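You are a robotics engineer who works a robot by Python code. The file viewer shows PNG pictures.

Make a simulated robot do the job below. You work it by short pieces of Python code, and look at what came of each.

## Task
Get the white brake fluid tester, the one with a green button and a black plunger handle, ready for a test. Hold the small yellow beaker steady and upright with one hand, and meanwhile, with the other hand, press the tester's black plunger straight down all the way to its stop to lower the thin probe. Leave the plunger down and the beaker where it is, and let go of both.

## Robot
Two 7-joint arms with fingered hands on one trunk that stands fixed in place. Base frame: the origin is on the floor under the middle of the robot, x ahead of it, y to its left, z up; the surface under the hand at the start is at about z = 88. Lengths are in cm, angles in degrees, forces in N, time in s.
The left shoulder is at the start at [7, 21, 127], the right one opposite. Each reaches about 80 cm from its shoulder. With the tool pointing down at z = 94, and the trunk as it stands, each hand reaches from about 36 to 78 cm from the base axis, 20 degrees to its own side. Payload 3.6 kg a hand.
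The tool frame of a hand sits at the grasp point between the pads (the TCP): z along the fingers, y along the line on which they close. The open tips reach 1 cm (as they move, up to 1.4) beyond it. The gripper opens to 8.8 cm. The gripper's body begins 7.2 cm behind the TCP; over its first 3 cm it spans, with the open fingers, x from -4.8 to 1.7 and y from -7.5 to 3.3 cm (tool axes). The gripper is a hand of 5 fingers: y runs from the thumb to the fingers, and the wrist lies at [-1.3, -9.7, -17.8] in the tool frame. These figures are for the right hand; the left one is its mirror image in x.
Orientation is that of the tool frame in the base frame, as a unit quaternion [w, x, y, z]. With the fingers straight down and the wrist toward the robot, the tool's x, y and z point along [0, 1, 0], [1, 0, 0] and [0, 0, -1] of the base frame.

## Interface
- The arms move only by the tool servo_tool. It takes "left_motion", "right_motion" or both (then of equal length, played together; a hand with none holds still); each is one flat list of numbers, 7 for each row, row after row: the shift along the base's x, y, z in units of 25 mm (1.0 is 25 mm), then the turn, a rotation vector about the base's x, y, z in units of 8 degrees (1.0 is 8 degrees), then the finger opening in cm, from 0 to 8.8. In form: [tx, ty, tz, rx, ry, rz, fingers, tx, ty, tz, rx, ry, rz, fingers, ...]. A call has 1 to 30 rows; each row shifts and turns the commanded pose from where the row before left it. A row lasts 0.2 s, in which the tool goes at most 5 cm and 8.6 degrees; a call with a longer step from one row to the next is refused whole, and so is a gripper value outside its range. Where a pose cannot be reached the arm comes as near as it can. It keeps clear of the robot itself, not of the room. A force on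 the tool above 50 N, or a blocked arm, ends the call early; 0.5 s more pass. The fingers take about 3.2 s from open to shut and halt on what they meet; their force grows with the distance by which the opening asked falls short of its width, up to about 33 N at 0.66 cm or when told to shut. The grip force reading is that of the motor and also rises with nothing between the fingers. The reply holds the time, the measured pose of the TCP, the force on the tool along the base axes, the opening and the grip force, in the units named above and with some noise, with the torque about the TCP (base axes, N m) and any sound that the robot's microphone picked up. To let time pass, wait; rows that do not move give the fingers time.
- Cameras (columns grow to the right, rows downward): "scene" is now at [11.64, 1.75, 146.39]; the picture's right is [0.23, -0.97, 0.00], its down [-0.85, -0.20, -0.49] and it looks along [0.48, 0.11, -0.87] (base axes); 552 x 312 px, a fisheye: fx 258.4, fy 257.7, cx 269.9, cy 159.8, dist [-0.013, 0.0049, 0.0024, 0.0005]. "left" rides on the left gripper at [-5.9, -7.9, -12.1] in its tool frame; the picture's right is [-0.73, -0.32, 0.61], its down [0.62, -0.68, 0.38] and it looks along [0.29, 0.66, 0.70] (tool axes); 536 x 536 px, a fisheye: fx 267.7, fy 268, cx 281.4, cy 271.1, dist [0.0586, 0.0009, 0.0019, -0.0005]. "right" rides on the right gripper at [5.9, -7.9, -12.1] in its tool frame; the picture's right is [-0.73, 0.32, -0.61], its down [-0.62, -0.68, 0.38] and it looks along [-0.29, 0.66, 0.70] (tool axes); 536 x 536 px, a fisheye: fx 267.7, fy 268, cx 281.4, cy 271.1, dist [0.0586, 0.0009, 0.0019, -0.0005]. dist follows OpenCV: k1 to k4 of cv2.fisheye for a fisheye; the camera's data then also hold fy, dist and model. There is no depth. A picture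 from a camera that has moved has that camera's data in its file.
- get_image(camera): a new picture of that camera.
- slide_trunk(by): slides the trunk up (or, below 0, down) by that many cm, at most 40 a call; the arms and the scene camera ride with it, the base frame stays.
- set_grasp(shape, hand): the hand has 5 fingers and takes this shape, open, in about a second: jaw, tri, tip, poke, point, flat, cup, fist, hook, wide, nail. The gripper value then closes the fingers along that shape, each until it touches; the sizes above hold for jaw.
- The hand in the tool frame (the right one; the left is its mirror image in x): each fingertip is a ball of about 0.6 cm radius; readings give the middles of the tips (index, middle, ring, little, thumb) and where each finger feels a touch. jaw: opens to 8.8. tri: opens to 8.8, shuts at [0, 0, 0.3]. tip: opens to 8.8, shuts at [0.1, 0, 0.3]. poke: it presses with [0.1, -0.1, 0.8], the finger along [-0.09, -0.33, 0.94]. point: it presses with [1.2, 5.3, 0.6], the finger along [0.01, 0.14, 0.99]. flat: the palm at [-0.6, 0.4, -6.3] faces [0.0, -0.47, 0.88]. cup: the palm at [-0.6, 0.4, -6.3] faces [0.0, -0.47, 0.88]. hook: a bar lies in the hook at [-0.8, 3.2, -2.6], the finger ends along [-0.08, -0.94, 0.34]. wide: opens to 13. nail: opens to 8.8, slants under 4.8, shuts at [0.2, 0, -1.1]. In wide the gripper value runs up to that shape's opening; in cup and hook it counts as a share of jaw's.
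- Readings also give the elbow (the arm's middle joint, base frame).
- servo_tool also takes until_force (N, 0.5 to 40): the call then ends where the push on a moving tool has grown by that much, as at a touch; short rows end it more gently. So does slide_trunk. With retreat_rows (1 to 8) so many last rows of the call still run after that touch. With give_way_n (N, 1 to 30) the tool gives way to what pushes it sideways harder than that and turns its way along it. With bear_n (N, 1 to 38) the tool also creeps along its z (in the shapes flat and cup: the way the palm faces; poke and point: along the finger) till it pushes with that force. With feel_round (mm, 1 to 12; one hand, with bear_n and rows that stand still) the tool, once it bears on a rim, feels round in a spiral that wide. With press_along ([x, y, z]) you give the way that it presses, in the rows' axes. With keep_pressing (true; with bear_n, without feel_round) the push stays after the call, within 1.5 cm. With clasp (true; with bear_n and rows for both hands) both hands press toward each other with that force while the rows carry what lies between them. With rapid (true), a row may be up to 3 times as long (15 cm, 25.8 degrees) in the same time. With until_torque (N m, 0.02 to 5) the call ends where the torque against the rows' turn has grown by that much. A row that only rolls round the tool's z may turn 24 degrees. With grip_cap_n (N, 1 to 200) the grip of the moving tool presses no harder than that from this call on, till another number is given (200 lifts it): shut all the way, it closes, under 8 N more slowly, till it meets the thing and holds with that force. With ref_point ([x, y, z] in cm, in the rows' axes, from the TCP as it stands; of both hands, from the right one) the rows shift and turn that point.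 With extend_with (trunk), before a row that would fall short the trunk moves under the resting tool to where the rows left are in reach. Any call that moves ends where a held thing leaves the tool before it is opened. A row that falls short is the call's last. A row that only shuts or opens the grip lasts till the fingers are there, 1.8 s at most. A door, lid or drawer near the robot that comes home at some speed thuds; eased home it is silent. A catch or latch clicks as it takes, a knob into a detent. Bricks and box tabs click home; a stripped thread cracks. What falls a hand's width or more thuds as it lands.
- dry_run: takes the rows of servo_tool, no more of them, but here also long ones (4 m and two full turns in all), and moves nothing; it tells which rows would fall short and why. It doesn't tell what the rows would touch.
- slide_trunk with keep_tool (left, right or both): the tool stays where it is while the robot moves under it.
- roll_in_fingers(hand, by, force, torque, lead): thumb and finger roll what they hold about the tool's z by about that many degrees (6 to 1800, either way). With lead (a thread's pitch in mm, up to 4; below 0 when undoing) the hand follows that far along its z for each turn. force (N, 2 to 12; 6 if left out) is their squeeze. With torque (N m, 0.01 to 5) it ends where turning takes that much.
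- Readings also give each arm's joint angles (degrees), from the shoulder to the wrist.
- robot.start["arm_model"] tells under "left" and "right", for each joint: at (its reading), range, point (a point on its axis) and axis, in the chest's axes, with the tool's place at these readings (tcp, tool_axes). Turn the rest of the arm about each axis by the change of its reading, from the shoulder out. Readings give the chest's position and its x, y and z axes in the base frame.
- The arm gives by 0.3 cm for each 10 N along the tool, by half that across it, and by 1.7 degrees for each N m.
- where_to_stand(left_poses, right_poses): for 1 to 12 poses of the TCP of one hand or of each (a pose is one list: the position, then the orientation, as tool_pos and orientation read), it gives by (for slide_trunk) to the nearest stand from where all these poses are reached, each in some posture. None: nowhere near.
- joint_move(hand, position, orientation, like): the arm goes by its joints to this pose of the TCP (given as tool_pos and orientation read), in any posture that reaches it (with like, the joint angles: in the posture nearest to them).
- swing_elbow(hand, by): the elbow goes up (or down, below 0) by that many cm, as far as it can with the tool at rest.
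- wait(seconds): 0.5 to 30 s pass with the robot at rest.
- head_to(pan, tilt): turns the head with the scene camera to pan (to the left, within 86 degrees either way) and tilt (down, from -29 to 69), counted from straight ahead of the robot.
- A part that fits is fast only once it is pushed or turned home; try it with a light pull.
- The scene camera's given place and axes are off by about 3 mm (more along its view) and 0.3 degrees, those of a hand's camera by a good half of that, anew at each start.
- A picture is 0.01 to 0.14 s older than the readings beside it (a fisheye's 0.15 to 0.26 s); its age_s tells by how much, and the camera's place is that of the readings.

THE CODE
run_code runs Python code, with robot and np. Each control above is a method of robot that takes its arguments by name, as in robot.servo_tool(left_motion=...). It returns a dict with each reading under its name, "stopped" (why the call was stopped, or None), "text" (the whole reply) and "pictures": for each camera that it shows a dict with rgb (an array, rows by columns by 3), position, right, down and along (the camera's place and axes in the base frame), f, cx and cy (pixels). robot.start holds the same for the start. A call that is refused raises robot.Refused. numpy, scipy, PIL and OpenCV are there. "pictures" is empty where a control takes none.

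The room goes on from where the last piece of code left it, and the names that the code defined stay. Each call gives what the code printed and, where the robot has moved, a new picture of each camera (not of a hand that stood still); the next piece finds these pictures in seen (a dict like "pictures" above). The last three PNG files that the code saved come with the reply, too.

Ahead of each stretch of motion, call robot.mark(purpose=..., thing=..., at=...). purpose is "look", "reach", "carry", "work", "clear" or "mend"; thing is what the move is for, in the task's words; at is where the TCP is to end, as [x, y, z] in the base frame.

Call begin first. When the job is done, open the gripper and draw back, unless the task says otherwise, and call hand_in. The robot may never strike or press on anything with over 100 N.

Request:
begin()

```text
The code runs in /workdir/runs/start0.
clock: 0.0
left_tool_pos: [32.55, 47.54, 138.3]
left_orientation: [0.001, 0.707, 0.707, -0.001]
left_wrist_force: [-0.2, -0.4, 0.6]
left_wrist_torque: [-0.02, 0.0, -0.02]
left_finger_gap: 8.76
left_grasp_force: 0.0
left_shape: jaw
left_fingertips: [[-0.47, 4.84, 0.19], [0.94, 5.08, 0.28], [2.35, 5.03, 0.01], [3.6, 4.8, -1.56], [-0.01, -5.01, 0.08]]
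left_joint angles: [41.6, 127.5, -13.9, 99.4, 126.3, -77.9, -0.9]
left_elbow: [-3.14, 45.94, 142.48]
right_tool_pos: [40.95, 4.22, 140.25]
right_orientation: [0.0, 0.707, 0.707, 0.0]
right_wrist_force: [0.1, 0.0, -0.2]
right_wrist_torque: [0.04, 0.0, 0.0]
right_finger_gap: 8.78
right_grasp_force: 0.0
right_shape: jaw
right_fingertips: [[0.54, 4.82, 0.15], [-0.92, 5.0, 0.27], [-2.28, 5.0, -0.01], [-3.62, 4.8, -1.65], [-0.01, -5.03, 0.08]]
right_joint angles: [154.9, 11.7, -105.5, 91.8, -62.7, 80.8, -105.9]
right_elbow: [20.8, -24.38, 154.4]
trunk travel left (down, up): [-80.6, 13.4]
chest position: [0.11, 0.28, 127.08]
chest axes: [[1.0, 0.0, -0.0012], [0.0, 1.0, -0.0016], [0.0012, 0.0016, 1.0]]
head pan, tilt: [13.2, 60.3]
at 0 s; pictures: scene, right, left
```

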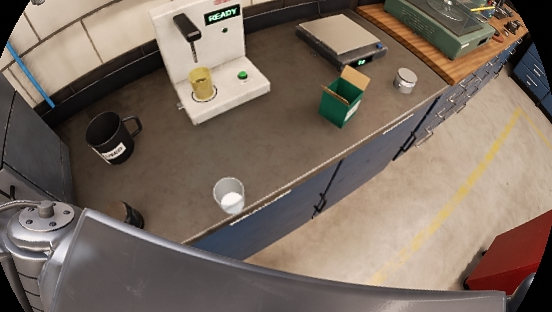

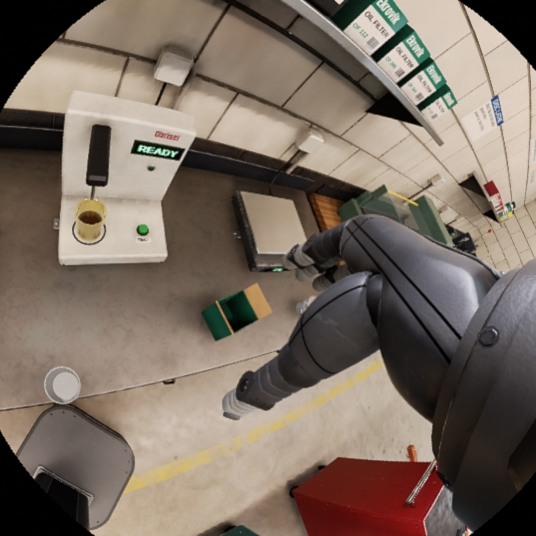

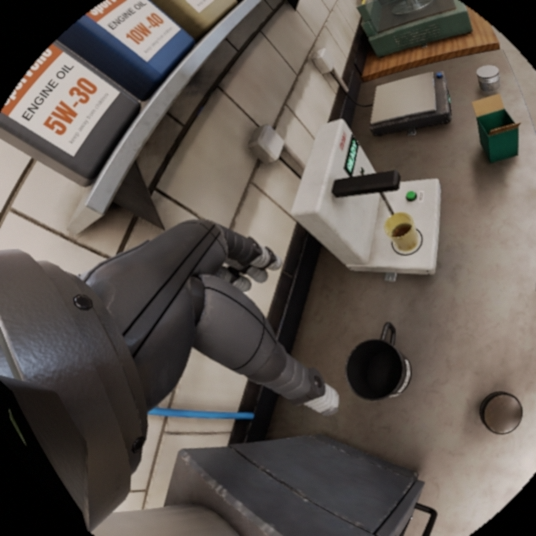

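```python
import cv2, numpy as np
from PIL import Image
np.set_printoptions(precision=3, suppress=True)
S=robot.start
print(S.keys())
P0=S['pictures']
for k,p in P0.items():
    print(k,{a:b for a,b in p.items() if a!='rgb'})
print(S['arm_model'])
def crop(p,x0,y0,x1,y1,s,name,grid=10):
    im=p['rgb'][y0:y1,x0:x1]
    im=cv2.resize(np.ascontiguousarray(im),None,fx=s,fy=s,interpolation=cv2.INTER_CUBIC)
    if grid:
        for x in range((x0//grid+1)*grid,x1,grid):
            X=int((x-x0+.5)*s); cv2.line(im,(X,0),(X,6),(255,0,0),1); cv2.putText(im,str(x),(X-12,18),0,0.35,(255,0,0),1)
        for y in range((y0//grid+1)*grid,y1,grid):
            Y=int((y-y0+.5)*s); cv2.line(im,(0,Y),(6,Y),(255,0,0),1); cv2.putText(im,str(y),(8,Y+4),0,0.35,(255,0,0),1)
    Image.fromarray(im).save(name)
crop(P0['scene'],140,0,290,135,7,'a.png')
crop(P0['right'],45,85,205,275,5,'b.png')
crop(P0['left'],285,110,455,290,5,'c.png')
```

```text
dict_keys(['stopped', 'text', 'clock', 'left_tool_pos', 'left_orientation', 'left_wrist_force', 'left_wrist_torque', 'left_finger_gap', 'left_grasp_force', 'left_shape', 'left_fingertips', 'left_joint angles', 'left_elbow', 'right_tool_pos', 'right_orientation', 'right_wrist_force', 'right_wrist_torque', 'right_finger_gap', 'right_grasp_force', 'right_shape', 'right_fingertips', 'right_joint angles', 'right_elbow', 'trunk travel left (down, up)', 'chest position', 'chest axes', 'head pan, tilt', 'pictures', 'arm_model'])
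scene {'position': array([ 11.64,   1.75, 146.39]), 'right': array([ 0.229, -0.974,  0.001]), 'down': array([-0.846, -0.2  , -0.495]), 'along': array([ 0.482,  0.112, -0.869]), 'f': 258.4, 'cx': 269.9, 'cy': 159.8, 'fy': 257.7, 'dist': array([-0.013,  0.005,  0.002,  0.001]), 'model': 'fisheye', 'age_s': 0.174}
right {'position': array([ 32.89,  10.13, 152.24]), 'right': array([ 0.323, -0.727,  0.606]), 'down': array([-0.682, -0.623, -0.383]), 'along': array([ 0.656, -0.289, -0.697]), 'f': 267.7, 'cx': 281.4, 'cy': 271.1, 'fy': 268.0, 'dist': array([ 0.059,  0.001,  0.002, -0.001]), 'model': 'fisheye', 'age_s': 0.207}
left {'position': array([ 24.72,  41.68, 150.66]), 'right': array([-0.322, -0.727, -0.607]), 'down': array([-0.682,  0.623, -0.384]), 'along': array([ 0.657,  0.29 , -0.696]), 'f': 267.7, 'cx': 281.4, 'cy': 271.1, 'fy': 268.0, 'dist': array([ 0.059,  0.001,  0.002, -0.001]), 'model': 'fisheye', 'age_s': 0.246}
{'left': {'at': [41.63, 127.47, -13.91, 99.38, 126.34, -77.89, -0.86], 'range': [[-66.0, 170.0], [-23.0, 147.0], [-147.0, 147.0], [2.0, 144.0], [-164.0, 164.0], [-81.0, 81.0], [-172.0, 172.0]], 'point': [[6.84, 14.03, 0.05], [6.84, 20.83, 0.06], [3.12, 28.12, 4.25], [-3.09, 45.57, 15.5], [4.59, 48.05, 20.98], [22.54, 48.34, 29.35], [25.86, 48.35, 24.96]], 'axis': [[0.0, -1.0, -0.0016], [0.7466, -0.0011, 0.6652], [0.4047, -0.7929, -0.4555], [0.333, 0.5917, -0.7341], [-0.9062, -0.0143, -0.4226], [0.0126, -0.9999, 0.0069], [-0.6033, -0.0021, 0.7975]], 'slides': [False, False, False, False, False, False, False], 'tcp': [32.26, 47.12, 11.58], 'tool_axes': [[-0.0006, 1.0, 0.0022], [1.0, 0.0006, 0.0019], [0.0018, 0.0022, -1.0]]}, 'right': {'at': [154.87, 11.73, -105.5, 91.76, -62.71, 80.77, -105.92], 'range': [[-66.0, 170.0], [-23.0, 147.0], [-147.0, 147.0],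 [2.0, 144.0], [-164.0, 164.0], [-81.0, 81.0], [-172.0, 172.0]], 'point': [[6.84, -14.44, 0.0], [6.84, -21.23, -0.01], [10.66, -23.12, 8.15], [20.51, -24.77, 27.38], [24.65, -16.43, 30.32], [30.84, 2.37, 31.09], [34.16, 2.38, 26.7]], 'axis': [[0.0, -1.0, -0.0016], [0.9059, 0.0007, -0.4235], [0.4147, -0.2047, 0.8866], [-0.8499, 0.261, 0.4577], [0.3122, 0.9492, 0.0385], [-0.7669, 0.2757, -0.5795], [0.6035, 0.0028, -0.7974]], 'slides': [False, False, False, False, False, False, False], 'tcp': [40.56, 3.69, 13.33], 'tool_axes': [[-0.0006, 1.0, 0.0031], [1.0, 0.0005, 0.0021], [0.0021, 0.0031, -1.0]]}}
at 0 s; pictures: a.png, b.png, c.png
```

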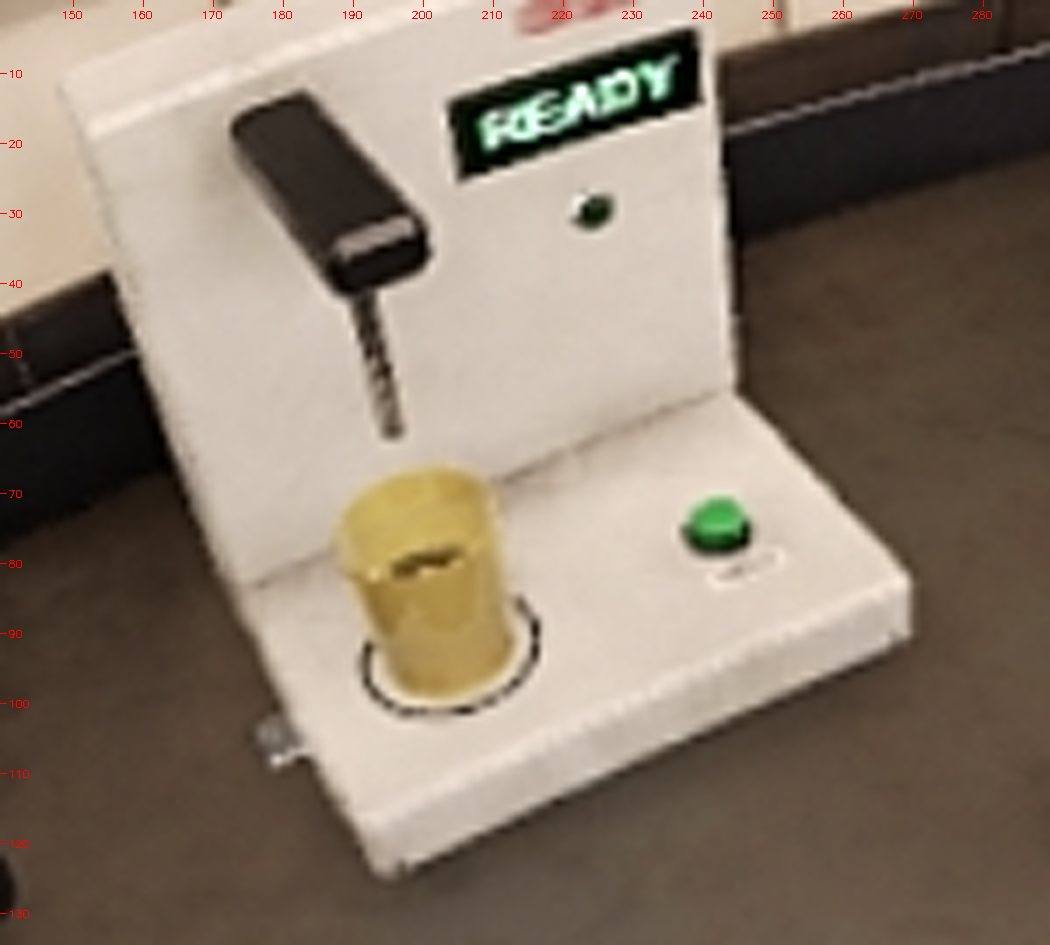

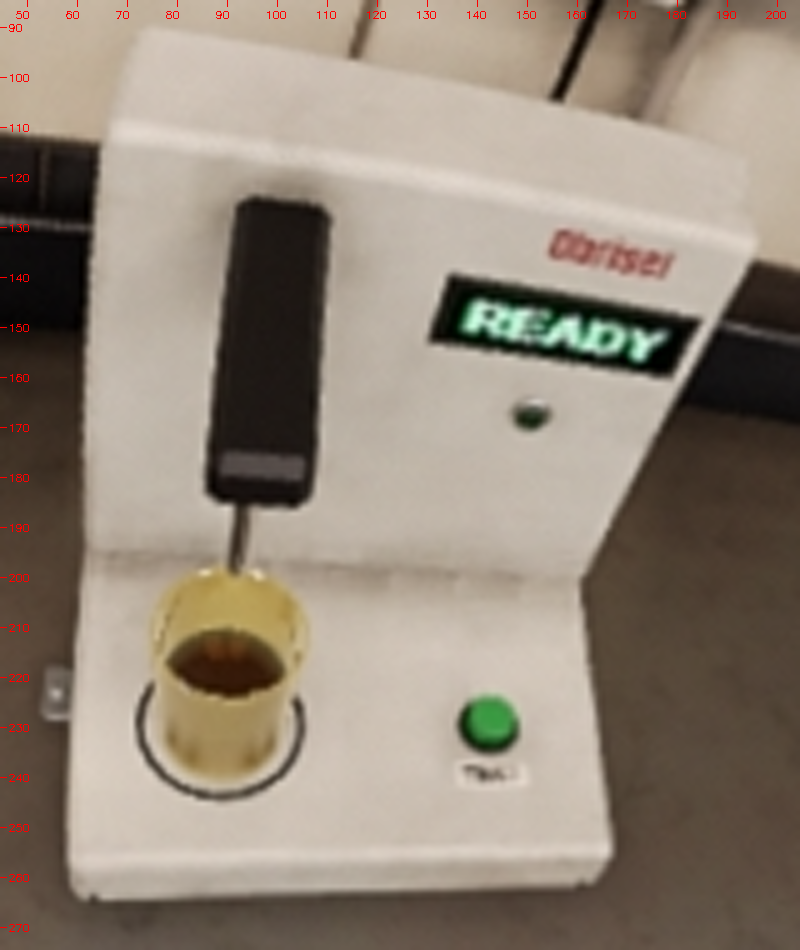

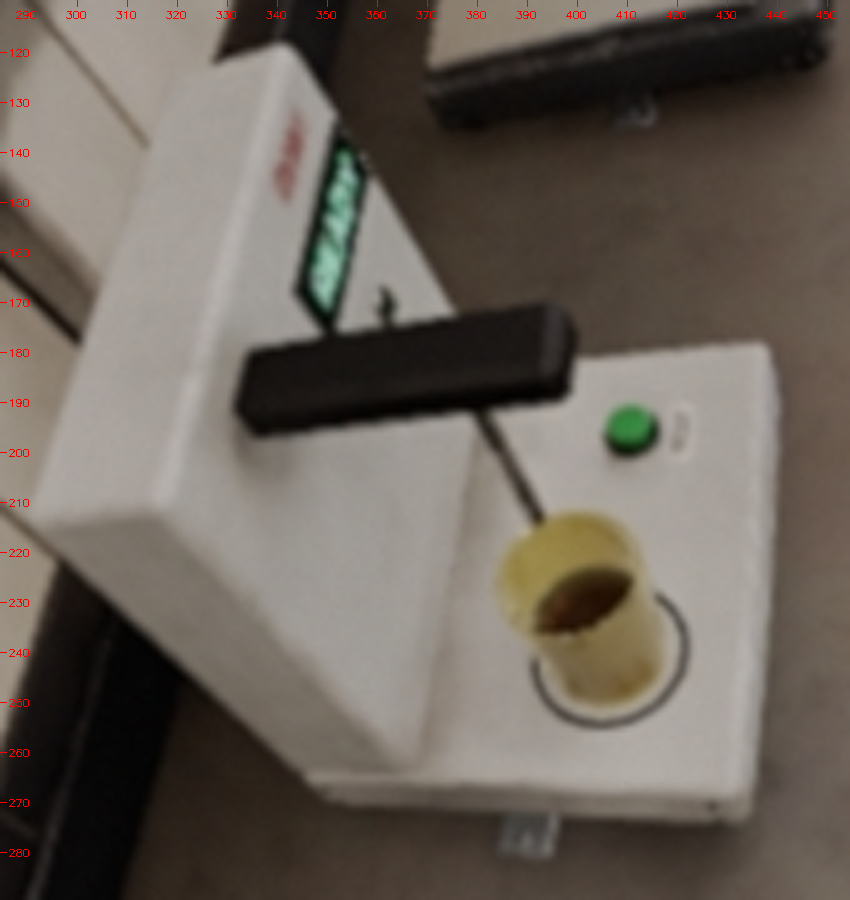

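```python
def KD(p):
    return np.array([[p['f'],0,p['cx']],[0,p['fy'],p['cy']],[0,0,1.]]),np.array(p['dist'],float).reshape(4,1)
def Rc(p):
    M=np.array([p['right'],p['down'],p['along']],float).T
    u,s,vt=np.linalg.svd(M); return u@vt
def ray(p,uv):
    K,D=KD(p); k=D.ravel()
    x=(uv[0]-K[0,2])/K[0,0]; y=(uv[1]-K[1,2])/K[1,1]; td=np.hypot(x,y); t=td
    for i in range(20):
        t-= (t*(1+k[0]*t**2+k[1]*t**4+k[2]*t**6+k[3]*t**8)-td)/(1+3*k[0]*t**2+5*k[1]*t**4+7*k[2]*t**6+9*k[3]*t**8)
    d=np.array([np.sin(t)*x/td,np.sin(t)*y/td,np.cos(t)])
    return np.array(p['position'],float),Rc(p)@d
def proj(p,X):
    X=np.atleast_2d(X); K,D=KD(p); k=D.ravel()
    c=(X-p['position'])@Rc(p); r=np.hypot(c[:,0],c[:,1])+1e-9; t=np.arctan2(r,c[:,2])
    td=t*(1+k[0]*t**2+k[1]*t**4+k[2]*t**6+k[3]*t**8)
    return np.c_[K[0,0]*td*c[:,0]/r+K[0,2],K[1,1]*td*c[:,1]/r+K[1,2]]
def tri(obs):
    A=np.zeros((3,3));b=np.zeros(3);rs=[ray(p,uv) for p,uv in obs]
    for o,d in rs:
        M=np.eye(3)-np.outer(d,d);A+=M;b+=M@o
    X=np.linalg.solve(A,b)
    return X,np.array([np.linalg.norm(np.cross(X-o,d)) for o,d in rs])
def onz(p,uv,z):
    o,d=ray(p,uv); return o+d*(z-o[2])/d[2]
s,r,l=P0['scene'],P0['right'],P0['left']
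pts={'button':[(242.3,73.3),(142.7,228.3),(410.7,194.2)],
'rim':[(199.5,74.7),(90.5,211),(398.5,224.5)],
'ring':[(204,92.5),(88.7,229.5),(406.8,240.8)],
'plfront top':[(193,33.3),(97,177.7),(396,177.5)],
'plback top':[(178,14.5),(101.3,124.5),(333.5,184)],
'base FL top':[(193,119.5),(59,256),(435,267.5)],
'base FR top':[(269.5,82),(167,253.5),(438,178.5)],
'tower FL top':[(152.5,18.5),(67,111),(317,211)],
'tower FR top':[None,(195.5,132),(342,118.5)],
'tower BL top':[(148,11),(73.5,90),(291.5,214)],
'tower FL bot':[(175,83.5),(62,195),(366,264)],
'led':[(224.4,29.5),(150.7,167),(362,170.5)],
'bracket':[(179,105.3),(55.8,223),(390,276.5)],
'disp BL':[(205,25.5),(130.5,152.7),(350,176)],
'disp TL':[(203.3,14),(134.5,139.3),(343.5,168)],
'mug rim':[(103,127),None,(375,370)],
'cup rim':[(228.5,191),(62,384),None],
'dark thing':[(121,210),None,(502,413)],
}
T={}
for k,v in pts.items():
    X,e=tri([(p,uv) for p,uv in zip((s,r,l),v) if uv]);T[k]=X;print(k,X,e)
for k,n in zip(('scene','right','left'),'abc'):
    h,w=P0[k]['rgb'].shape[:2]
    crop(P0[k],0,0,w,h,2,n+'.png',grid=40)
```

```text
button [68.232 23.608 94.451] [0.248 0.166 0.34 ]
rim [ 59.276  32.788 100.511] [0.362 0.225 0.368]
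ring [59.172 32.807 93.267] [0.232 0.137 0.302]
plfront top [ 56.279  29.869 116.205] [0.136 0.1   0.105]
plback top [ 64.829  38.45  116.698] [0.347 0.203 0.289]
base FL top [49.49  32.464 92.946] [0.619 0.722 0.37 ]
base FR top [67.635 14.982 93.095] [0.299 0.3   0.199]
tower FL top [ 61.237  44.074 117.629] [0.215 0.15  0.188]
tower FR top [ 78.448  26.273 118.479] [0.05 0.05]
tower BL top [ 65.6    48.394 117.746] [0.258 0.237 0.12 ]
tower FL bot [61.174 44.06  93.498] [0.263 0.351 0.424]
led [ 74.202  30.183 106.252] [0.311 0.199 0.24 ]
bracket [56.557 41.441 88.974] [0.412 0.242 0.529]
disp BL [ 70.332  33.995 110.139] [0.586 0.143 0.709]
disp TL [ 70.424  34.137 113.589] [0.257 0.13  0.232]
mug rim [37.388 54.286 99.193] [0.024 0.024]
cup rim [30.409 15.434 95.068] [0.122 0.122]
dark thing [18.477 38.912 95.534] [0.485 0.485]
at 0 s; pictures: a.png, b.png, c.png
```

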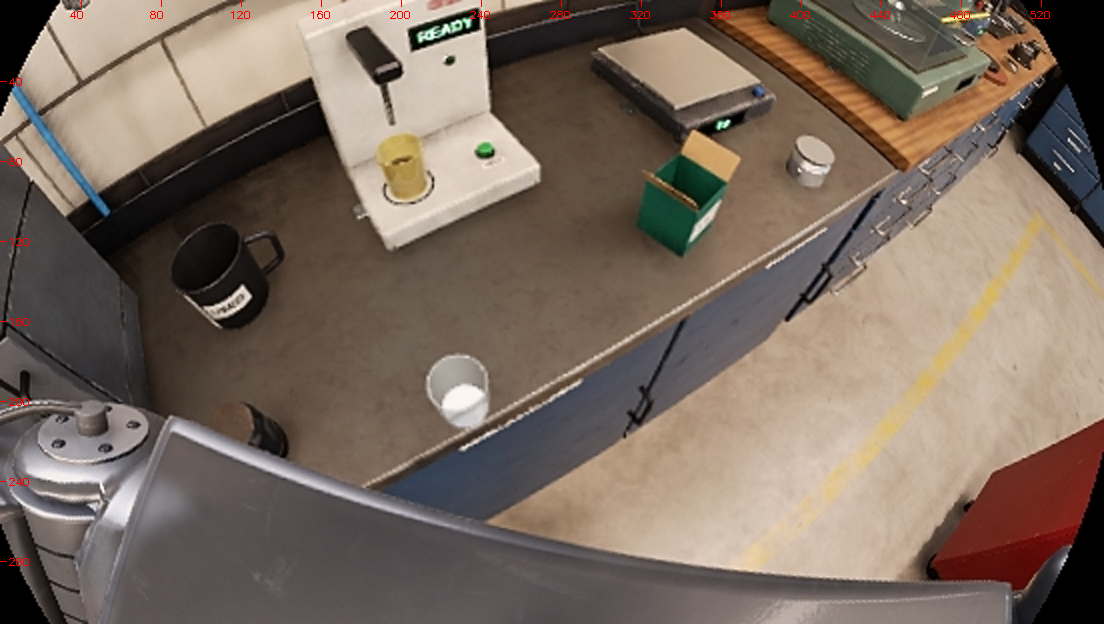

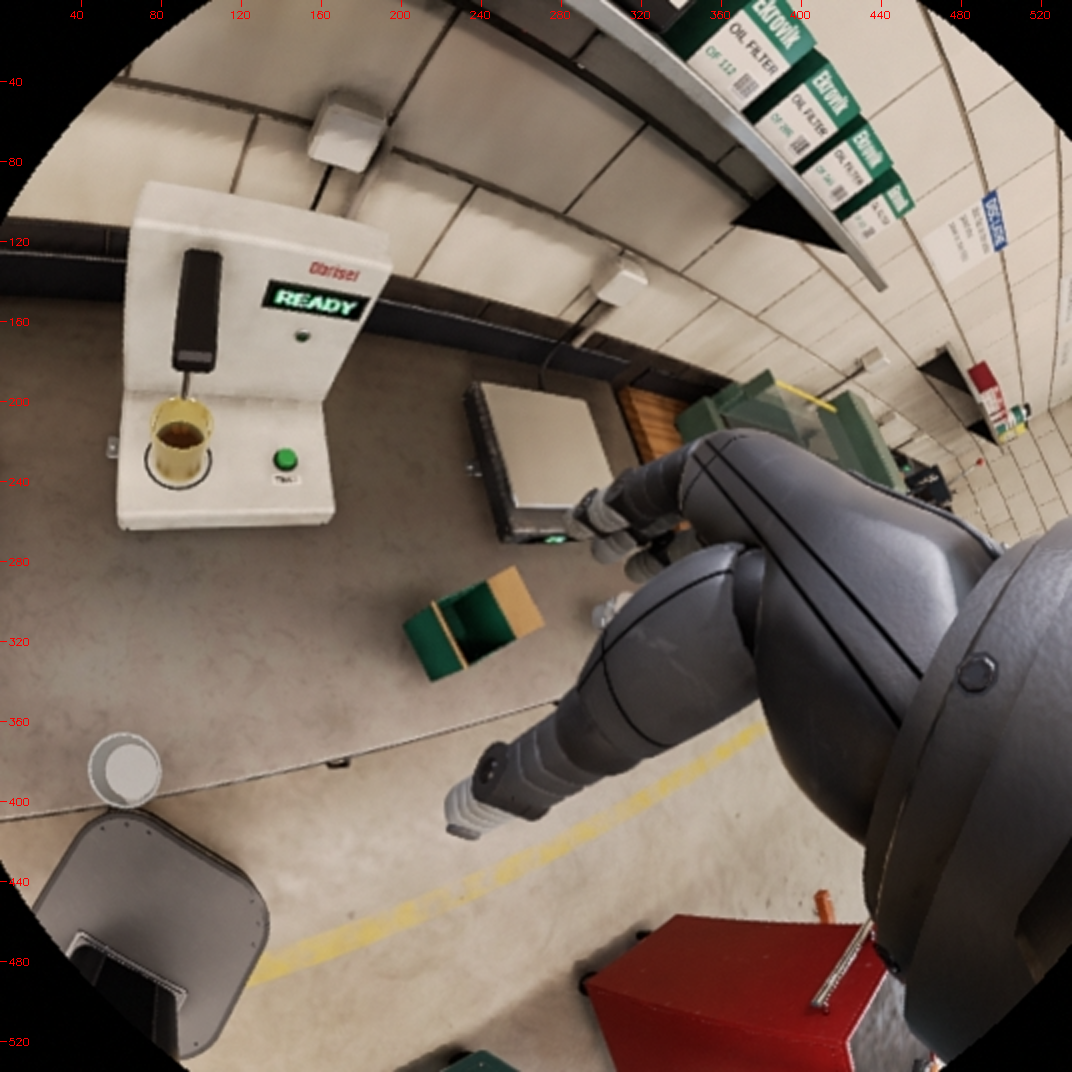

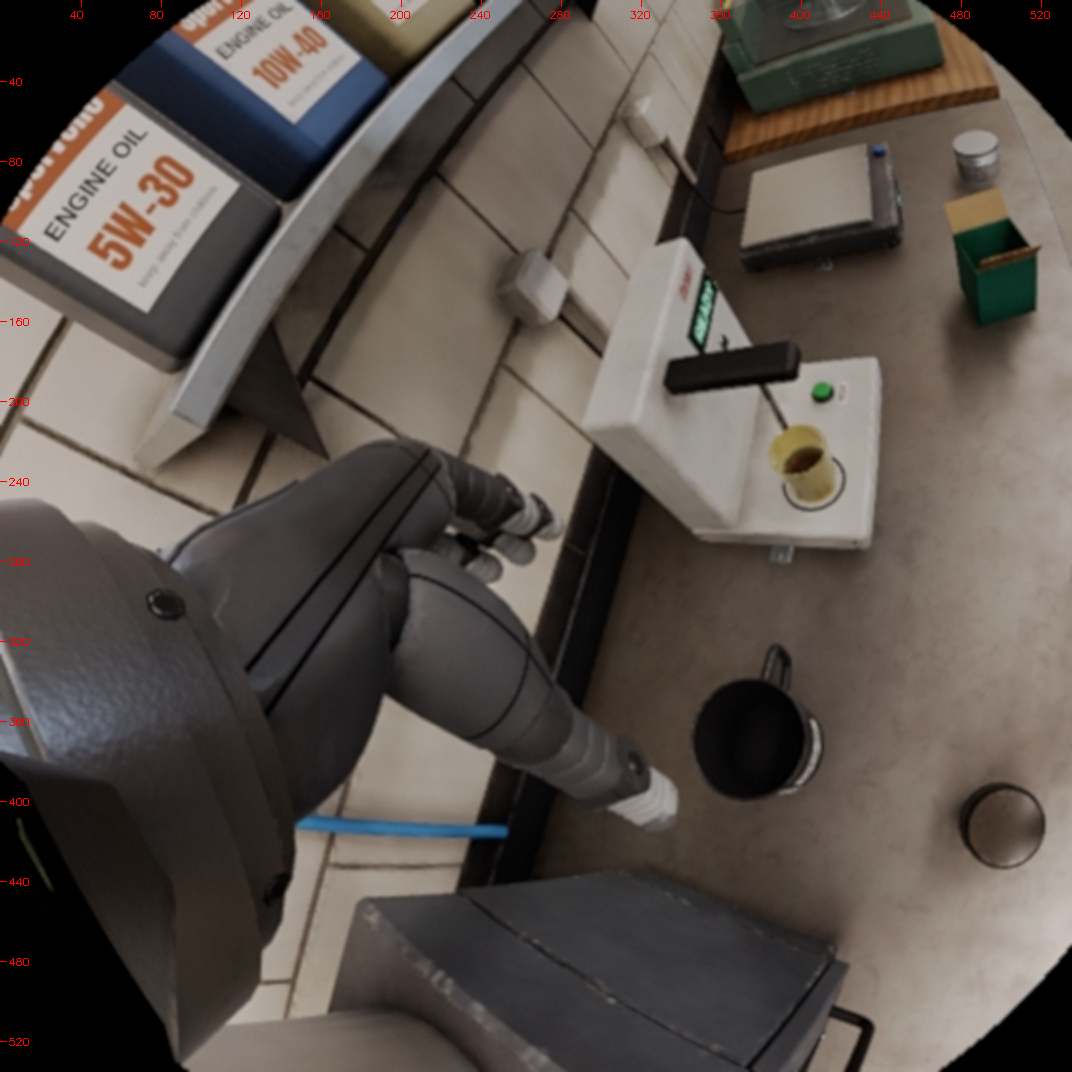

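```python
from scipy.spatial.transform import Rotation as Rot, Slerp
from scipy.optimize import least_squares
def dist_axis(p,uv,c):
    o,d=ray(p,uv); t=np.dot(c[:2]-o[:2],d[:2])/np.dot(d[:2],d[:2]); X=o+t*d
    return np.linalg.norm(X[:2]-c[:2]),X
B=np.array([59.22,32.8,0])
for p,uvs in ((s,[(188,77),(211,72),(194.5,95),(213,91),(195.7,62)]),(r,[(74.7,211),(106.5,211),(77.5,232),(100.5,232)]),(l,[(386,232),(411,217),(397,246.5),(417,236)])):
    for uv in uvs: print(uv,dist_axis(p,uv,B))
print('grey box base', onz(l,(267,440),88),onz(s,(57,135),88),onz(s,(74,200),88))
print('grey box top', tri([(s,(14,72)),(l,(415,476))]))
print('wall', onz(l,(267,440),88),onz(l,(320,250),88),onz(r,(10,148),88),onz(r,(230,178),88))
for z in (130,134,138,142): print('shelf',z,onz(l,(87,205),z),onz(l,(245,0),z),onz(r,(443,143),z),onz(r,(300,0),z))
print('green box',tri([(s,(347,66)),(r,(257,283)),(l,(473,102))]))
AM=S['arm_model']; CH=np.array(S['chest position']); CA=np.array(S['chest axes']).T
def fk(h,q,dz=0):
    m=AM[h]; R=np.eye(3); t=np.zeros(3); P=[]
    for i in range(7):
        p=np.array(m['point'][i]); a=np.array(m['axis'][i]); a=a/np.linalg.norm(a)
        P.append(R@p+t)
        Ri=Rot.from_rotvec(a*np.radians(q[i]-m['at'][i])).as_matrix()
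        t=t+R@(p-Ri@p); R=R@Ri
    c=CH+[0,0,dz]
    return CA@(R@m['tcp']+t)+c, CA@R@np.array(m['tool_axes']).T, np.array(P)@CA.T+c
def ik(h,pos,R,q0,dz=0,w=0.003):
    rg=np.array(AM[h]['range'])
    def f(q):
        p,Rr,_=fk(h,q,dz)
        return np.r_[p-pos,30*Rot.from_matrix(Rr@R.T).as_rotvec(),w*(q-q0)]
    o=least_squares(f,np.clip(q0,rg[:,0]+.1,rg[:,1]-.1),bounds=(rg[:,0],rg[:,1]))
    return o.x,np.linalg.norm(o.fun[:6])
def quat(R):
    x=Rot.from_matrix(R).as_quat(); return [float(x[3]),float(x[0]),float(x[1]),float(x[2])]
def mat(q): return Rot.from_quat([q[1],q[2],q[3],q[0]]).as_matrix()
def Rleft(head,pitch):
    h,p=np.radians([head,pitch]); z=np.array([np.cos(h)*np.cos(p),np.sin(h)*np.cos(p),-np.sin(p)]); y=np.array([-np.sin(h),np.cos(h),0])
    return np.array([np.cross(y,z),y,z]).T
def Rright(head,tilt):
    R0=np.array([[0,1,0],[1,0,0],[0,0,-1.]]).T
    return Rot.from_euler('z',head,degrees=True).as_matrix()@Rot.from_euler('y',-tilt,degrees=True).as_matrix()@R0
for h in ('left','right'): print(fk(h,S[h+'_joint angles']))
rng=np.random.default_rng(0)
def sols(h,pos,R,n=12,dz=0):
    rg=np.array(AM[h]['range'])
    for i in range(n):
        q0=np.array(S[h+'_joint angles']) if i==0 else rng.uniform(rg[:,0],rg[:,1])
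        q,e=ik(h,pos,R,q0,dz)
        if e<.2: print(q.round(0),round(e,2),fk(h,q,dz)[2][[3,5]].round(1).tolist())
print('L');sols('left',np.array([59.2,32.8,97.8]),Rleft(-20,20))
print('R');sols('right',np.array([57.7,31.3,109]),Rright(46,30))
```

```text
(188, 77) (np.float64(3.244053686433873), array([ 57.295,  35.411, 100.619]))
(211, 72) (np.float64(3.265404909256672), array([ 60.844,  29.967, 100.037]))
(194.5, 95) (np.float64(3.007353721221725), array([57.445, 35.228, 93.208]))
(213, 91) (np.float64(2.61924679324992), array([60.549, 30.543, 92.592]))
(195.7, 62) (np.float64(0.13932600040863935), array([ 59.144,  32.916, 104.758]))
(74.7, 211) (np.float64(3.460911265192197), array([ 56.712,  35.185, 100.751]))
(106.5, 211) (np.float64(3.203376045712046), array([ 61.077,  30.19 , 101.782]))
(77.5, 232) (np.float64(2.7739749559776183), array([57.248, 34.751, 92.113]))
(100.5, 232) (np.float64(2.6585462360979077), array([60.795, 30.658, 92.841]))
(386, 232) (np.float64(3.15120894098186), array([ 59.732,  35.909, 101.34 ]))
(411, 217) (np.float64(3.2103805612895657), array([ 58.143,  29.776, 101.859]))
(397, 246.5) (np.float64(2.725051462885193), array([59.695, 35.483, 93.842]))
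(417, 236) (np.float64(2.7179704713174133), array([58.344, 30.227, 93.883]))
grey box base [37.707 93.86  88.   ] [36.194 88.864 88.   ] [17.237 62.791 88.   ]
grey box top (array([ 23.751,  46.091, 132.898]), array([1.973, 1.973]))
wall [37.707 93.86  88.   ] [79.938 52.907 88.   ] [62.531 70.406 88.   ] [112.242  17.958  88.   ]
shelf 130 [449.686 317.09  130.   ] [1247.78 -292.16  130.  ] [ 773.551 -254.752  130.   ] [439.16  139.354 130.   ]
shelf 134 [367.408 263.768 134.   ] [1010.983 -227.525  134.   ] [ 640.339 -207.111  134.   ] [366.09  116.112 134.   ]
shelf 138 [285.13  210.445 138.   ] [ 774.185 -162.89   138.   ] [ 507.126 -159.471  138.   ] [293.02  92.87 138.  ]
shelf 142 [202.852 157.123 142.   ] [537.387 -98.255 142.   ] [ 373.914 -111.83   142.   ] [219.95   69.629 142.   ]
green box (array([ 72.51 ,  -6.73 , 100.908]), array([0.463, 0.208, 0.387]))
(array([ 32.377,  47.428, 138.538]), array([[-0.   ,  1.   , -0.   ],
       [ 1.   ,  0.   ,  0.002],
       [ 0.002, -0.   , -1.   ]]), array([[  6.95 ,  14.31 , 127.099],
       [  6.95 ,  21.11 , 127.098],
       [  3.235,  28.404, 131.286],
       [ -2.962,  45.865, 142.526],
       [  4.728,  48.351, 147.99 ],
       [ 22.693,  48.649, 156.327],
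       [ 26.004,  48.659, 151.931]]))
(array([ 40.657,   3.995, 140.338]), array([[-0.001,  1.   ,  0.001],
       [ 1.   ,  0.   ,  0.   ],
       [ 0.   ,  0.001, -1.   ]]), array([[  6.95 , -14.16 , 127.095],
       [  6.95 , -20.95 , 127.096],
       [ 10.776, -22.822, 135.257],
       [ 20.639, -24.43 , 154.484],
       [ 24.777, -16.08 , 157.398],
       [ 30.958,   2.725, 158.113],
       [ 34.273,   2.723, 153.719]]))
L
[ 16.  51. -39. 103. 155.  53. -16.] 0.0 [[14.9, 44.0, 108.0], [39.8, 29.6, 102.7]]
[  84.   56. -130.  103.  164.   68.   28.] 0.0 [[25.8, 45.2, 123.1], [39.8, 29.6, 102.7]]
[ 94. -18. 147. 103.  18. -66. -66.] 0.0 [[36.8, 13.4, 126.9], [39.8, 29.6, 102.7]]
[  3.  30. -10. 103. -23. -42. 133.] 0.01 [[11.3, 36.0, 100.5], [39.8, 29.6, 102.7]]
[  94.  -18.  147.  103. -162.   66.  114.] 0.0 [[36.8, 13.4, 126.9], [39.8, 29.6, 102.7]]
[  70.   60. -111.  103.  -19.  -65. -161.] 0.0 [[23.2, 46.3, 120.0], [39.8, 29.6, 102.7]]
[  50.   61.  -86.  103.  -22.  -62. -172.] 0.0 [[20.3, 46.7, 116.2], [39.8, 29.6, 102.7]]
[  2.  13.   4. 103. 164.  36. -73.] 0.01 [[11.0, 28.3, 97.4], [39.8, 29.6, 102.7]]
[  2.  15.   3. 103. -17. -37. 110.] 0.0 [[11.0, 29.2, 97.6], [39.8, 29.6, 102.7]]
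R
[  93.  -21. -112.   53. -145.   24. -100.] 0.01 [[34.7, -7.6, 127.3], [46.6, 18.0, 119.6]]
[ 61. -23. -58.  53.  17. -39.  25.] 0.02 [[31.5, -6.7, 115.1], [46.6, 18.0, 119.6]]
[  98.  -23. -121.   53.   35.  -21.   92.] 0.0 [[34.2, -6.7, 129.3], [46.6, 18.0, 119.6]]
[ 61. -23. -58.  53.  17. -39.  25.] 0.01 [[31.5, -6.7, 115.1], [46.6, 18.0, 119.6]]
[  61.  -23.  -59.   53. -163.   39. -154.] 0.01 [[31.5, -6.7, 115.1], [46.6, 18.0, 119.6]]
at 0 s; pictures: none, as the robot has not moved
```

```python
print('mug handle',tri([(s,(140,120)),(l,(389,324))]))
for z in (110,115,120,125): print('box top',onz(l,(415,476),z),onz(l,(183,450),z))
print(onz(l,(320,436),88),onz(l,(420,480),88))
def pose(rd,h): return np.array(rd[h+'_tool_pos'],float),mat(rd[h+'_orientation'])
def prof(n,a=.25):
    t=(np.arange(n)+.5)/n; v=np.minimum(1,np.minimum(t,1-t)/a); v=np.sin(v*np.pi/2); return np.r_[0,np.cumsum(v)/v.sum()]
def bez(C,u):
    C=[np.array(c,float) for c in C]
    while len(C)>1: C=[a*(1-u)+b*u for a,b in zip(C,C[1:])]
    return C[0]
def path(C,R0,R1,n,g):
    u=prof(n); rv=Rot.from_matrix(R1@R0.T).as_rotvec(degrees=True); rows=[]
    for i in range(n):
        rows+=list((bez(C,u[i+1])-bez(C,u[i]))/2.5)+list(rv*(u[i+1]-u[i])/8)+[g]
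    return [float(x) for x in rows]
RL=Rleft(-25,17); RR=Rright(45,27)
GL=np.array([59.22,32.8,97.9])-0.3*RL[:,2]
PRE=GL-7*RL[:,2]+[0,0,0.5]
HOV=np.array([57.3,30.9,121.5])
pl,Rl=pose(S,'left');pr,Rr=pose(S,'right')
Lrows=path([pl,[44,39,112],PRE],Rl,RL,20,8.8)
Rrows=path([pr,[52,22,132],HOV],Rr,RR,20,8.8)
print(PRE,np.abs(np.linalg.norm(np.reshape(Lrows,(-1,7))[:,3:6],axis=1)).max()*8)
print(robot.dry_run(left_motion=Lrows,right_motion=Rrows)['text'])
L2=Lrows+path([PRE,GL],RL,RL,4,8.8)+path([GL,GL],RL,RL,6,8.8)
R2=Rrows+path([HOV,HOV+[1,1,0]],RR,RR,4,8.8)+path([HOV,HOV-[0,0,16]],RR,RR,6,8.8)
print(robot.dry_run(left_motion=L2,right_motion=R2)['text'])
```

```text
mug handle (array([45.26 , 47.83 , 93.836]), array([0.188, 0.188]))
box top [ 18.273  53.766 110.   ] [ 38.822 102.766 110.   ]
box top [ 19.066  52.279 115.   ] [ 37.088  95.254 115.   ]
box top [ 19.859  50.793 120.   ] [ 35.354  87.742 120.   ]
box top [ 20.652  49.307 125.   ] [ 33.62  80.23 125.  ]
[32.572 77.338 88.   ] [13.532 59.735 88.   ]
[ 52.893  35.75  100.534] 5.766045893915291
left hand would fall short: row 20 (row 20: joint 1 at its end (1 is at the shoulder); short by 0.5 cm and 1.0 degrees; another posture of the arm reaches the last pose; with extend_with the robot looks for a place from which the rows are in reach)
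left fingertips at the last pose, as now bent (base frame): [[55.2, 39.9, 101.1], [54.9, 40.1, 99.7], [54.3, 40.4, 98.5], [52.5, 41.1, 97.7], [50.8, 31.0, 100.6]]
right fingertips at the last pose, as now bent (base frame): [[59.9, 34.2, 123.6], [61.0, 33.3, 123.5], [61.9, 32.2, 123.8], [62.2, 30.6, 125.1], [54.0, 27.5, 119.1]]
left hand would fall short: row 20, 21, 22, 23, 24 (row 20: joint 1 at its end (1 is at the shoulder); short by 0.5 cm and 1.0 degrees; another posture of the arm reaches the last pose; with extend_with the robot looks for a place from which the rows are in reach)
left fingertips at the last pose, as now bent (base frame): [[61.3, 37.1, 98.5], [61.0, 37.3, 97.2], [60.4, 37.6, 95.9], [58.6, 38.2, 95.1], [56.8, 28.2, 98.1]]
right fingertips at the last pose, as now bent (base frame): [[60.9, 35.2, 107.6], [62.0, 34.3, 107.5], [62.9, 33.2, 107.8], [63.2, 31.6, 109.1], [55.0, 28.5, 103.1]]
at 0 s; pictures: scene
```

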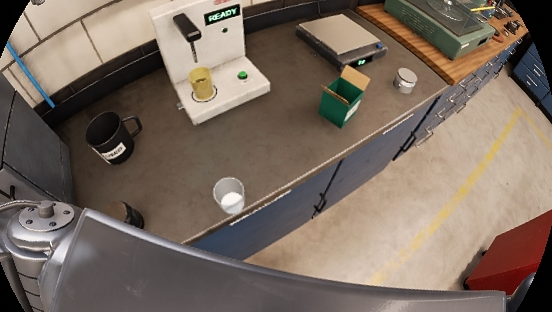

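```python
qL0=np.array(S['left_joint angles'])
def sim(h,q,rows,p,R):
    out=[]
    for rw in np.reshape(rows,(-1,7)):
        for k in range(3):
            p=p+rw[:3]*2.5/3; R=Rot.from_rotvec(rw[3:6]*8/3,degrees=True).as_matrix()@R
            q,e=ik(h,p,R,q,w=0.01)
        out.append((q,e,fk(h,q)[2]))
    return out
for q,e,P in sim('left',qL0,Lrows,pl,Rl)[::2]: print(q.round(0),round(e,2),P[3].round(0),P[5].round(0))
print()
for q,e,P in sim('right',np.array(S['right_joint angles']),R2,pr,Rr)[::3]: print(q.round(0),round(e,2),P[3].round(0),P[5].round(0))
print()
for like in ([16,51,-39,103,155,53,-16],[5,45,-25,110,155,45,-25],[30,62,-60,110,155,53,0]):
    qT,e=ik('left',PRE,RL,np.array(like,float)); print(qT.round(0),e)
    for u in np.linspace(0,1,11):
        p,R,P=fk('left',qL0+(qT-qL0)*u); print('  ',p.round(1),R[:,2].round(2),'elbow',P[3].round(0),'wrist',P[5].round(0))
```

```text
[ 42. 127. -15. 100. 126. -77.   0.] 0.0 [ -3.  46. 142.] [ 23.  49. 155.]
[ 47. 126. -23. 108. 124. -68.   8.] 0.0 [ -4.  47. 141.] [ 24.  48. 151.]
[ 50. 126. -35. 118. 119. -51.  20.] 0.0 [ -4.  47. 140.] [ 24.  47. 144.]
[ 47. 127. -45. 125. 109. -31.  36.] 0.0 [ -4.  47. 140.] [ 25.  46. 137.]
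[ 43. 122. -53. 130.  74. -19.  74.] 0.02 [ -1.  48. 139.] [ 26.  45. 130.]
[ 63. 110. -76. 131.  37. -25. 108.] 0.01 [  0.  51. 131.] [ 27.  43. 124.]
[ 76. 102. -98. 130.   4. -31. 143.] 0.01 [  3.  52. 128.] [ 29.  41. 118.]
[  83.   93. -115.  126.  -19.  -41.  172.] 0.09 [  8.  52. 126.] [ 30.  38. 112.]
[ 117.   93. -147.  126.  -12.  -43.  172.] 5.16 [  8.  52. 125.] [ 31.  38. 113.]
[ 119.   94. -147.  126.   -8.  -43.  172.] 8.5 [  8.  52. 125.] [ 31.  38. 113.]

[ 154.   11. -106.   91.  -63.   80. -106.] 0.0 [ 21. -24. 154.] [ 31.   3. 158.]
[ 150.    6. -106.   88.  -68.   73. -107.] 0.0 [ 23. -21. 153.] [ 33.   6. 155.]
[ 144.   -1. -108.   83.  -76.   62. -108.] 0.0 [ 26. -18. 151.] [ 36.  10. 151.]
[ 138.   -7. -110.   78.  -83.   52. -110.] 0.0 [ 28. -14. 149.] [ 39.  13. 146.]
[ 131.  -13. -113.   71.  -91.   41. -112.] 0.0 [ 30. -11. 145.] [ 42.  15. 142.]
[ 123.  -18. -116.   62.  -97.   30. -115.] 0.0 [ 31.  -9. 141.] [ 44.  17. 137.]
[ 116.  -22. -118.   55. -100.   23. -120.] 0.0 [ 32.  -7. 138.] [ 46.  18. 133.]
[ 113.  -23. -116.   51.  -99.   24. -126.] 0.0 [ 33.  -7. 137.] [ 47.  19. 133.]
[ 105.  -23. -107.   47. -108.   28. -130.] 0.0 [ 33.  -6. 133.] [ 47.  19. 131.]
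[  91.  -23. -106.   47. -130.   26. -119.] 0.01 [ 34.  -6. 127.] [ 47.  19. 122.]

[  2.  68. -34. 115. 149.  49.  -0.] 0.0013874462668844033
   [ 32.4  47.4 138.5] [-0.  0. -1.] elbow [ -3.  46. 143.] wrist [ 23.  49. 156.]
   [ 38.3  45.4 135.3] [ 0.1  -0.13 -0.99] elbow [ -0.  48. 141.] wrist [ 27.  50. 152.]
   [ 43.3  43.  132.1] [ 0.19 -0.28 -0.94] elbow [  2.  49. 139.] wrist [ 31.  50. 146.]
   [ 47.5  40.7 129.1] [ 0.28 -0.42 -0.86] elbow [  5.  50. 137.] wrist [ 34.  50. 141.]
   [ 50.8  38.6 126. ] [ 0.36 -0.55 -0.76] elbow [  7.  51. 134.] wrist [ 36.  49. 135.]
   [ 53.4  37.  122.8] [ 0.44 -0.64 -0.63] elbow [  8.  52. 131.] wrist [ 37.  47. 129.]
   [ 55.2  36.1 119.4] [ 0.53 -0.68 -0.51] elbow [  9.  52. 128.] wrist [ 38.  46. 124.]
   [ 56.2  35.6 115.4] [ 0.62 -0.68 -0.4 ] elbow [ 10.  52. 124.] wrist [ 38.  43. 118.]
   [ 56.2  35.6 110.9] [ 0.72 -0.62 -0.31] elbow [ 11.  51. 121.] wrist [ 37.  41. 113.]
   [ 55.2  35.7 105.9] [ 0.8  -0.53 -0.28] elbow [ 10.  50. 118.] wrist [ 35.  38. 108.]
   [ 52.9  35.7 100.5] [ 0.87 -0.4  -0.29] elbow [ 10.  49. 114.] wrist [ 33.  34. 105.]
[-10.  55. -13. 115. 154.  42. -19.] 0.0009709033034392614
   [ 32.4  47.4 138.5] [-0.  0. -1.] elbow [ -3.  46. 143.] wrist [ 23.  49. 156.]
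   [ 38.7  44.5 135.3] [ 0.1  -0.13 -0.99] elbow [  0.  48. 141.] wrist [ 28.  49. 152.]
   [ 43.8  41.2 132.2] [ 0.18 -0.28 -0.94] elbow [  3.  50. 138.] wrist [ 32.  49. 146.]
   [ 47.9  38.  129.3] [ 0.26 -0.44 -0.86] elbow [  6.  51. 135.] wrist [ 35.  49. 141.]
   [ 51.1  35.4 126.6] [ 0.33 -0.58 -0.74] elbow [  8.  52. 132.] wrist [ 37.  48. 135.]
   [ 53.6  33.7 123.8] [ 0.41 -0.69 -0.6 ] elbow [ 10.  52. 128.] wrist [ 38.  46. 129.]
   [ 55.4  32.9 120.7] [ 0.5  -0.73 -0.46] elbow [ 10.  52. 124.] wrist [ 39.  44. 123.]
   [ 56.4  33.  116.9] [ 0.6  -0.72 -0.34] elbow [ 10.  51. 120.] wrist [ 38.  42. 118.]
   [ 56.6  33.7 112.3] [ 0.71 -0.65 -0.26] elbow [ 10.  50. 116.] wrist [ 37.  40. 113.]
   [ 55.5  34.8 106.7] [ 0.8  -0.54 -0.24] elbow [  8.  48. 112.] wrist [ 35.  37. 108.]
   [ 52.9  35.7 100.5] [ 0.87 -0.4  -0.29] elbow [  7.  46. 109.] wrist [ 33.  34. 105.]
[ 24.  75. -61. 115. 148.  54.  11.] 0.000755946793846018
   [ 32.4  47.4 138.5] [-0.  0. -1.] elbow [ -3.  46. 143.] wrist [ 23.  49. 156.]
   [ 37.8  46.3 135.2] [ 0.11 -0.14 -0.98] elbow [ -1.  48. 141.] wrist [ 26.  50. 151.]
   [ 42.6  44.7 131.9] [ 0.21 -0.29 -0.93] elbow [  1.  49. 139.] wrist [ 29.  51. 146.]
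   [ 46.7  43.1 128.8] [ 0.31 -0.43 -0.85] elbow [  3.  50. 137.] wrist [ 32.  51. 140.]
   [ 50.   41.6 125.6] [ 0.4  -0.54 -0.74] elbow [  5.  51. 134.] wrist [ 34.  50. 135.]
   [ 52.7  40.3 122.2] [ 0.48 -0.62 -0.62] elbow [  7.  52. 132.] wrist [ 36.  49. 129.]
   [ 54.5  39.2 118.6] [ 0.57 -0.65 -0.5 ] elbow [  8.  52. 129.] wrist [ 36.  47. 123.]
   [ 55.6  38.4 114.5] [ 0.66 -0.64 -0.4 ] elbow [ 10.  52. 127.] wrist [ 37.  45. 118.]
   [ 55.7  37.6 110.1] [ 0.74 -0.59 -0.33] elbow [ 11.  51. 124.] wrist [ 36.  42. 113.]
   [ 54.8  36.8 105.4] [ 0.81 -0.51 -0.29] elbow [ 12.  51. 121.] wrist [ 35.  38. 108.]
   [ 52.9  35.8 100.5] [ 0.87 -0.4  -0.29] elbow [ 12.  50. 118.] wrist [ 33.  34. 105.]
at 0 s; pictures: none, as the robot has not moved
```

```python
corner=np.array([13.5,59.7]); eu=np.array([.72,.69]); ev=np.array([-.69,.72])
def dbox(X):
    d=X[:2]-corner; a=max(0,-d@eu); b=max(0,-d@ev); c=max(0,X[2]-127); return np.sqrt(a*a+b*b+c*c)
def dseg(X,A,B_):
    A=np.array(A);B_=np.array(B_);t=np.clip((X-A)@(B_-A)/((B_-A)@(B_-A)),0,1);return np.linalg.norm(X-A-t*(B_-A))
hp=np.array([[0,-5.7,.5],[0,6,.5],[4.8,6,-1],[-5.9,-7.9,-12.1],[0,0,0]])
for back,up in ((12,5),(13,7),(14,6)):
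  ST=GL-back*RL[:,2]+[0,0,up-back*0.29]
  for like in ([-10,60,-20,125,150,45,-5],[-20,50,-5,125,155,40,-25],[-25,40,5,125,160,35,-40]):
    qT,e=ik('left',ST,RL,np.array(like,float))
    mb=mp=99
    for u in np.linspace(0,1,31):
        p,R,P=fk('left',qL0+(qT-qL0)*u)
        mb=min(mb,min(dbox(P[3]+(P[5]-P[3])*t) for t in np.linspace(0,1,8)))
        mp=min(mp,min(dseg(p+R@x,[56,29.6,115.3],[65,38.5,115.3]) for x in hp))
    o=sim('left',qT,path([ST,GL],RL,RL,6,8.8),ST,RL)[-1]
    print(ST.round(1),qT.round(0),'box',round(mb,1),'plunger',round(mp,1),'elbow',P[3].round(0),'->',o[0].round(0),o[2][3].round(0))
crop(P0['left'],150,400,536,536,3,'a.png',grid=20)
```

```text
[ 48.6  37.8 103. ] [-28.  71.  -4. 124. 150.  46.  -1.] box 8.7 plunger 1.8 elbow [  5.  50. 117.] -> [  8.  48. -28. 102. 152.  41. -19.] [ 13.  43. 106.]
[ 48.6  37.8 103. ] [-28.  54.   5. 124. 158.  39. -24.] box 8.7 plunger 2.6 elbow [  1.  46. 110.] -> [  4.  40. -18. 102. 154.  37. -32.] [ 11.  40. 103.]
[ 48.6  37.8 103. ] [-26.  47.   8. 124. 164.  36. -36.] box 8.7 plunger 3.2 elbow [  0.  44. 107.] -> [  2.  35. -12. 102. 157.  35. -41.] [ 11.  38. 102.]
[ 47.7  38.2 105. ] [-36.  67.   8. 127. 155.  44. -10.] box 8.7 plunger 2.4 elbow [  2.  49. 116.] -> [  6.  45. -24. 102. 152.  40. -24.] [ 12.  42. 105.]
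[ 47.7  38.2 105. ] [-32.  56.  11. 127. 162.  40. -25.] box 8.7 plunger 3.2 elbow [  0.  47. 111.] -> [  3.  40. -17. 102. 155.  37. -33.] [ 11.  40. 103.]
[ 47.7  38.2 105. ] [-31.  54.  12. 127. 164.  39. -29.] box 8.7 plunger 3.5 elbow [  0.  46. 110.] -> [  3.  38. -15. 102. 156.  36. -35.] [ 11.  39. 103.]
[ 46.8  38.6 104. ] [-38.  64.  10. 127. 153.  42.  -9.] box 8.7 plunger 1.9 elbow [  1.  49. 115.] -> [  6.  45. -24. 102. 153.  40. -24.] [ 12.  42. 105.]
[ 46.8  38.6 104. ] [-35.  54.  12. 127. 160.  37. -25.] box 8.7 plunger 2.8 elbow [ -1.  46. 111.] -> [  3.  40. -17. 102. 155.  37. -33.] [ 11.  40. 103.]
[ 46.8  38.6 104. ] [-33.  49.  13. 127. 164.  36. -32.] box 8.7 plunger 3.3 elbow [ -1.  45. 109.] -> [  2.  36. -13. 102. 157.  35. -39.] [ 11.  39. 102.]
at 0 s; pictures: a.png
```

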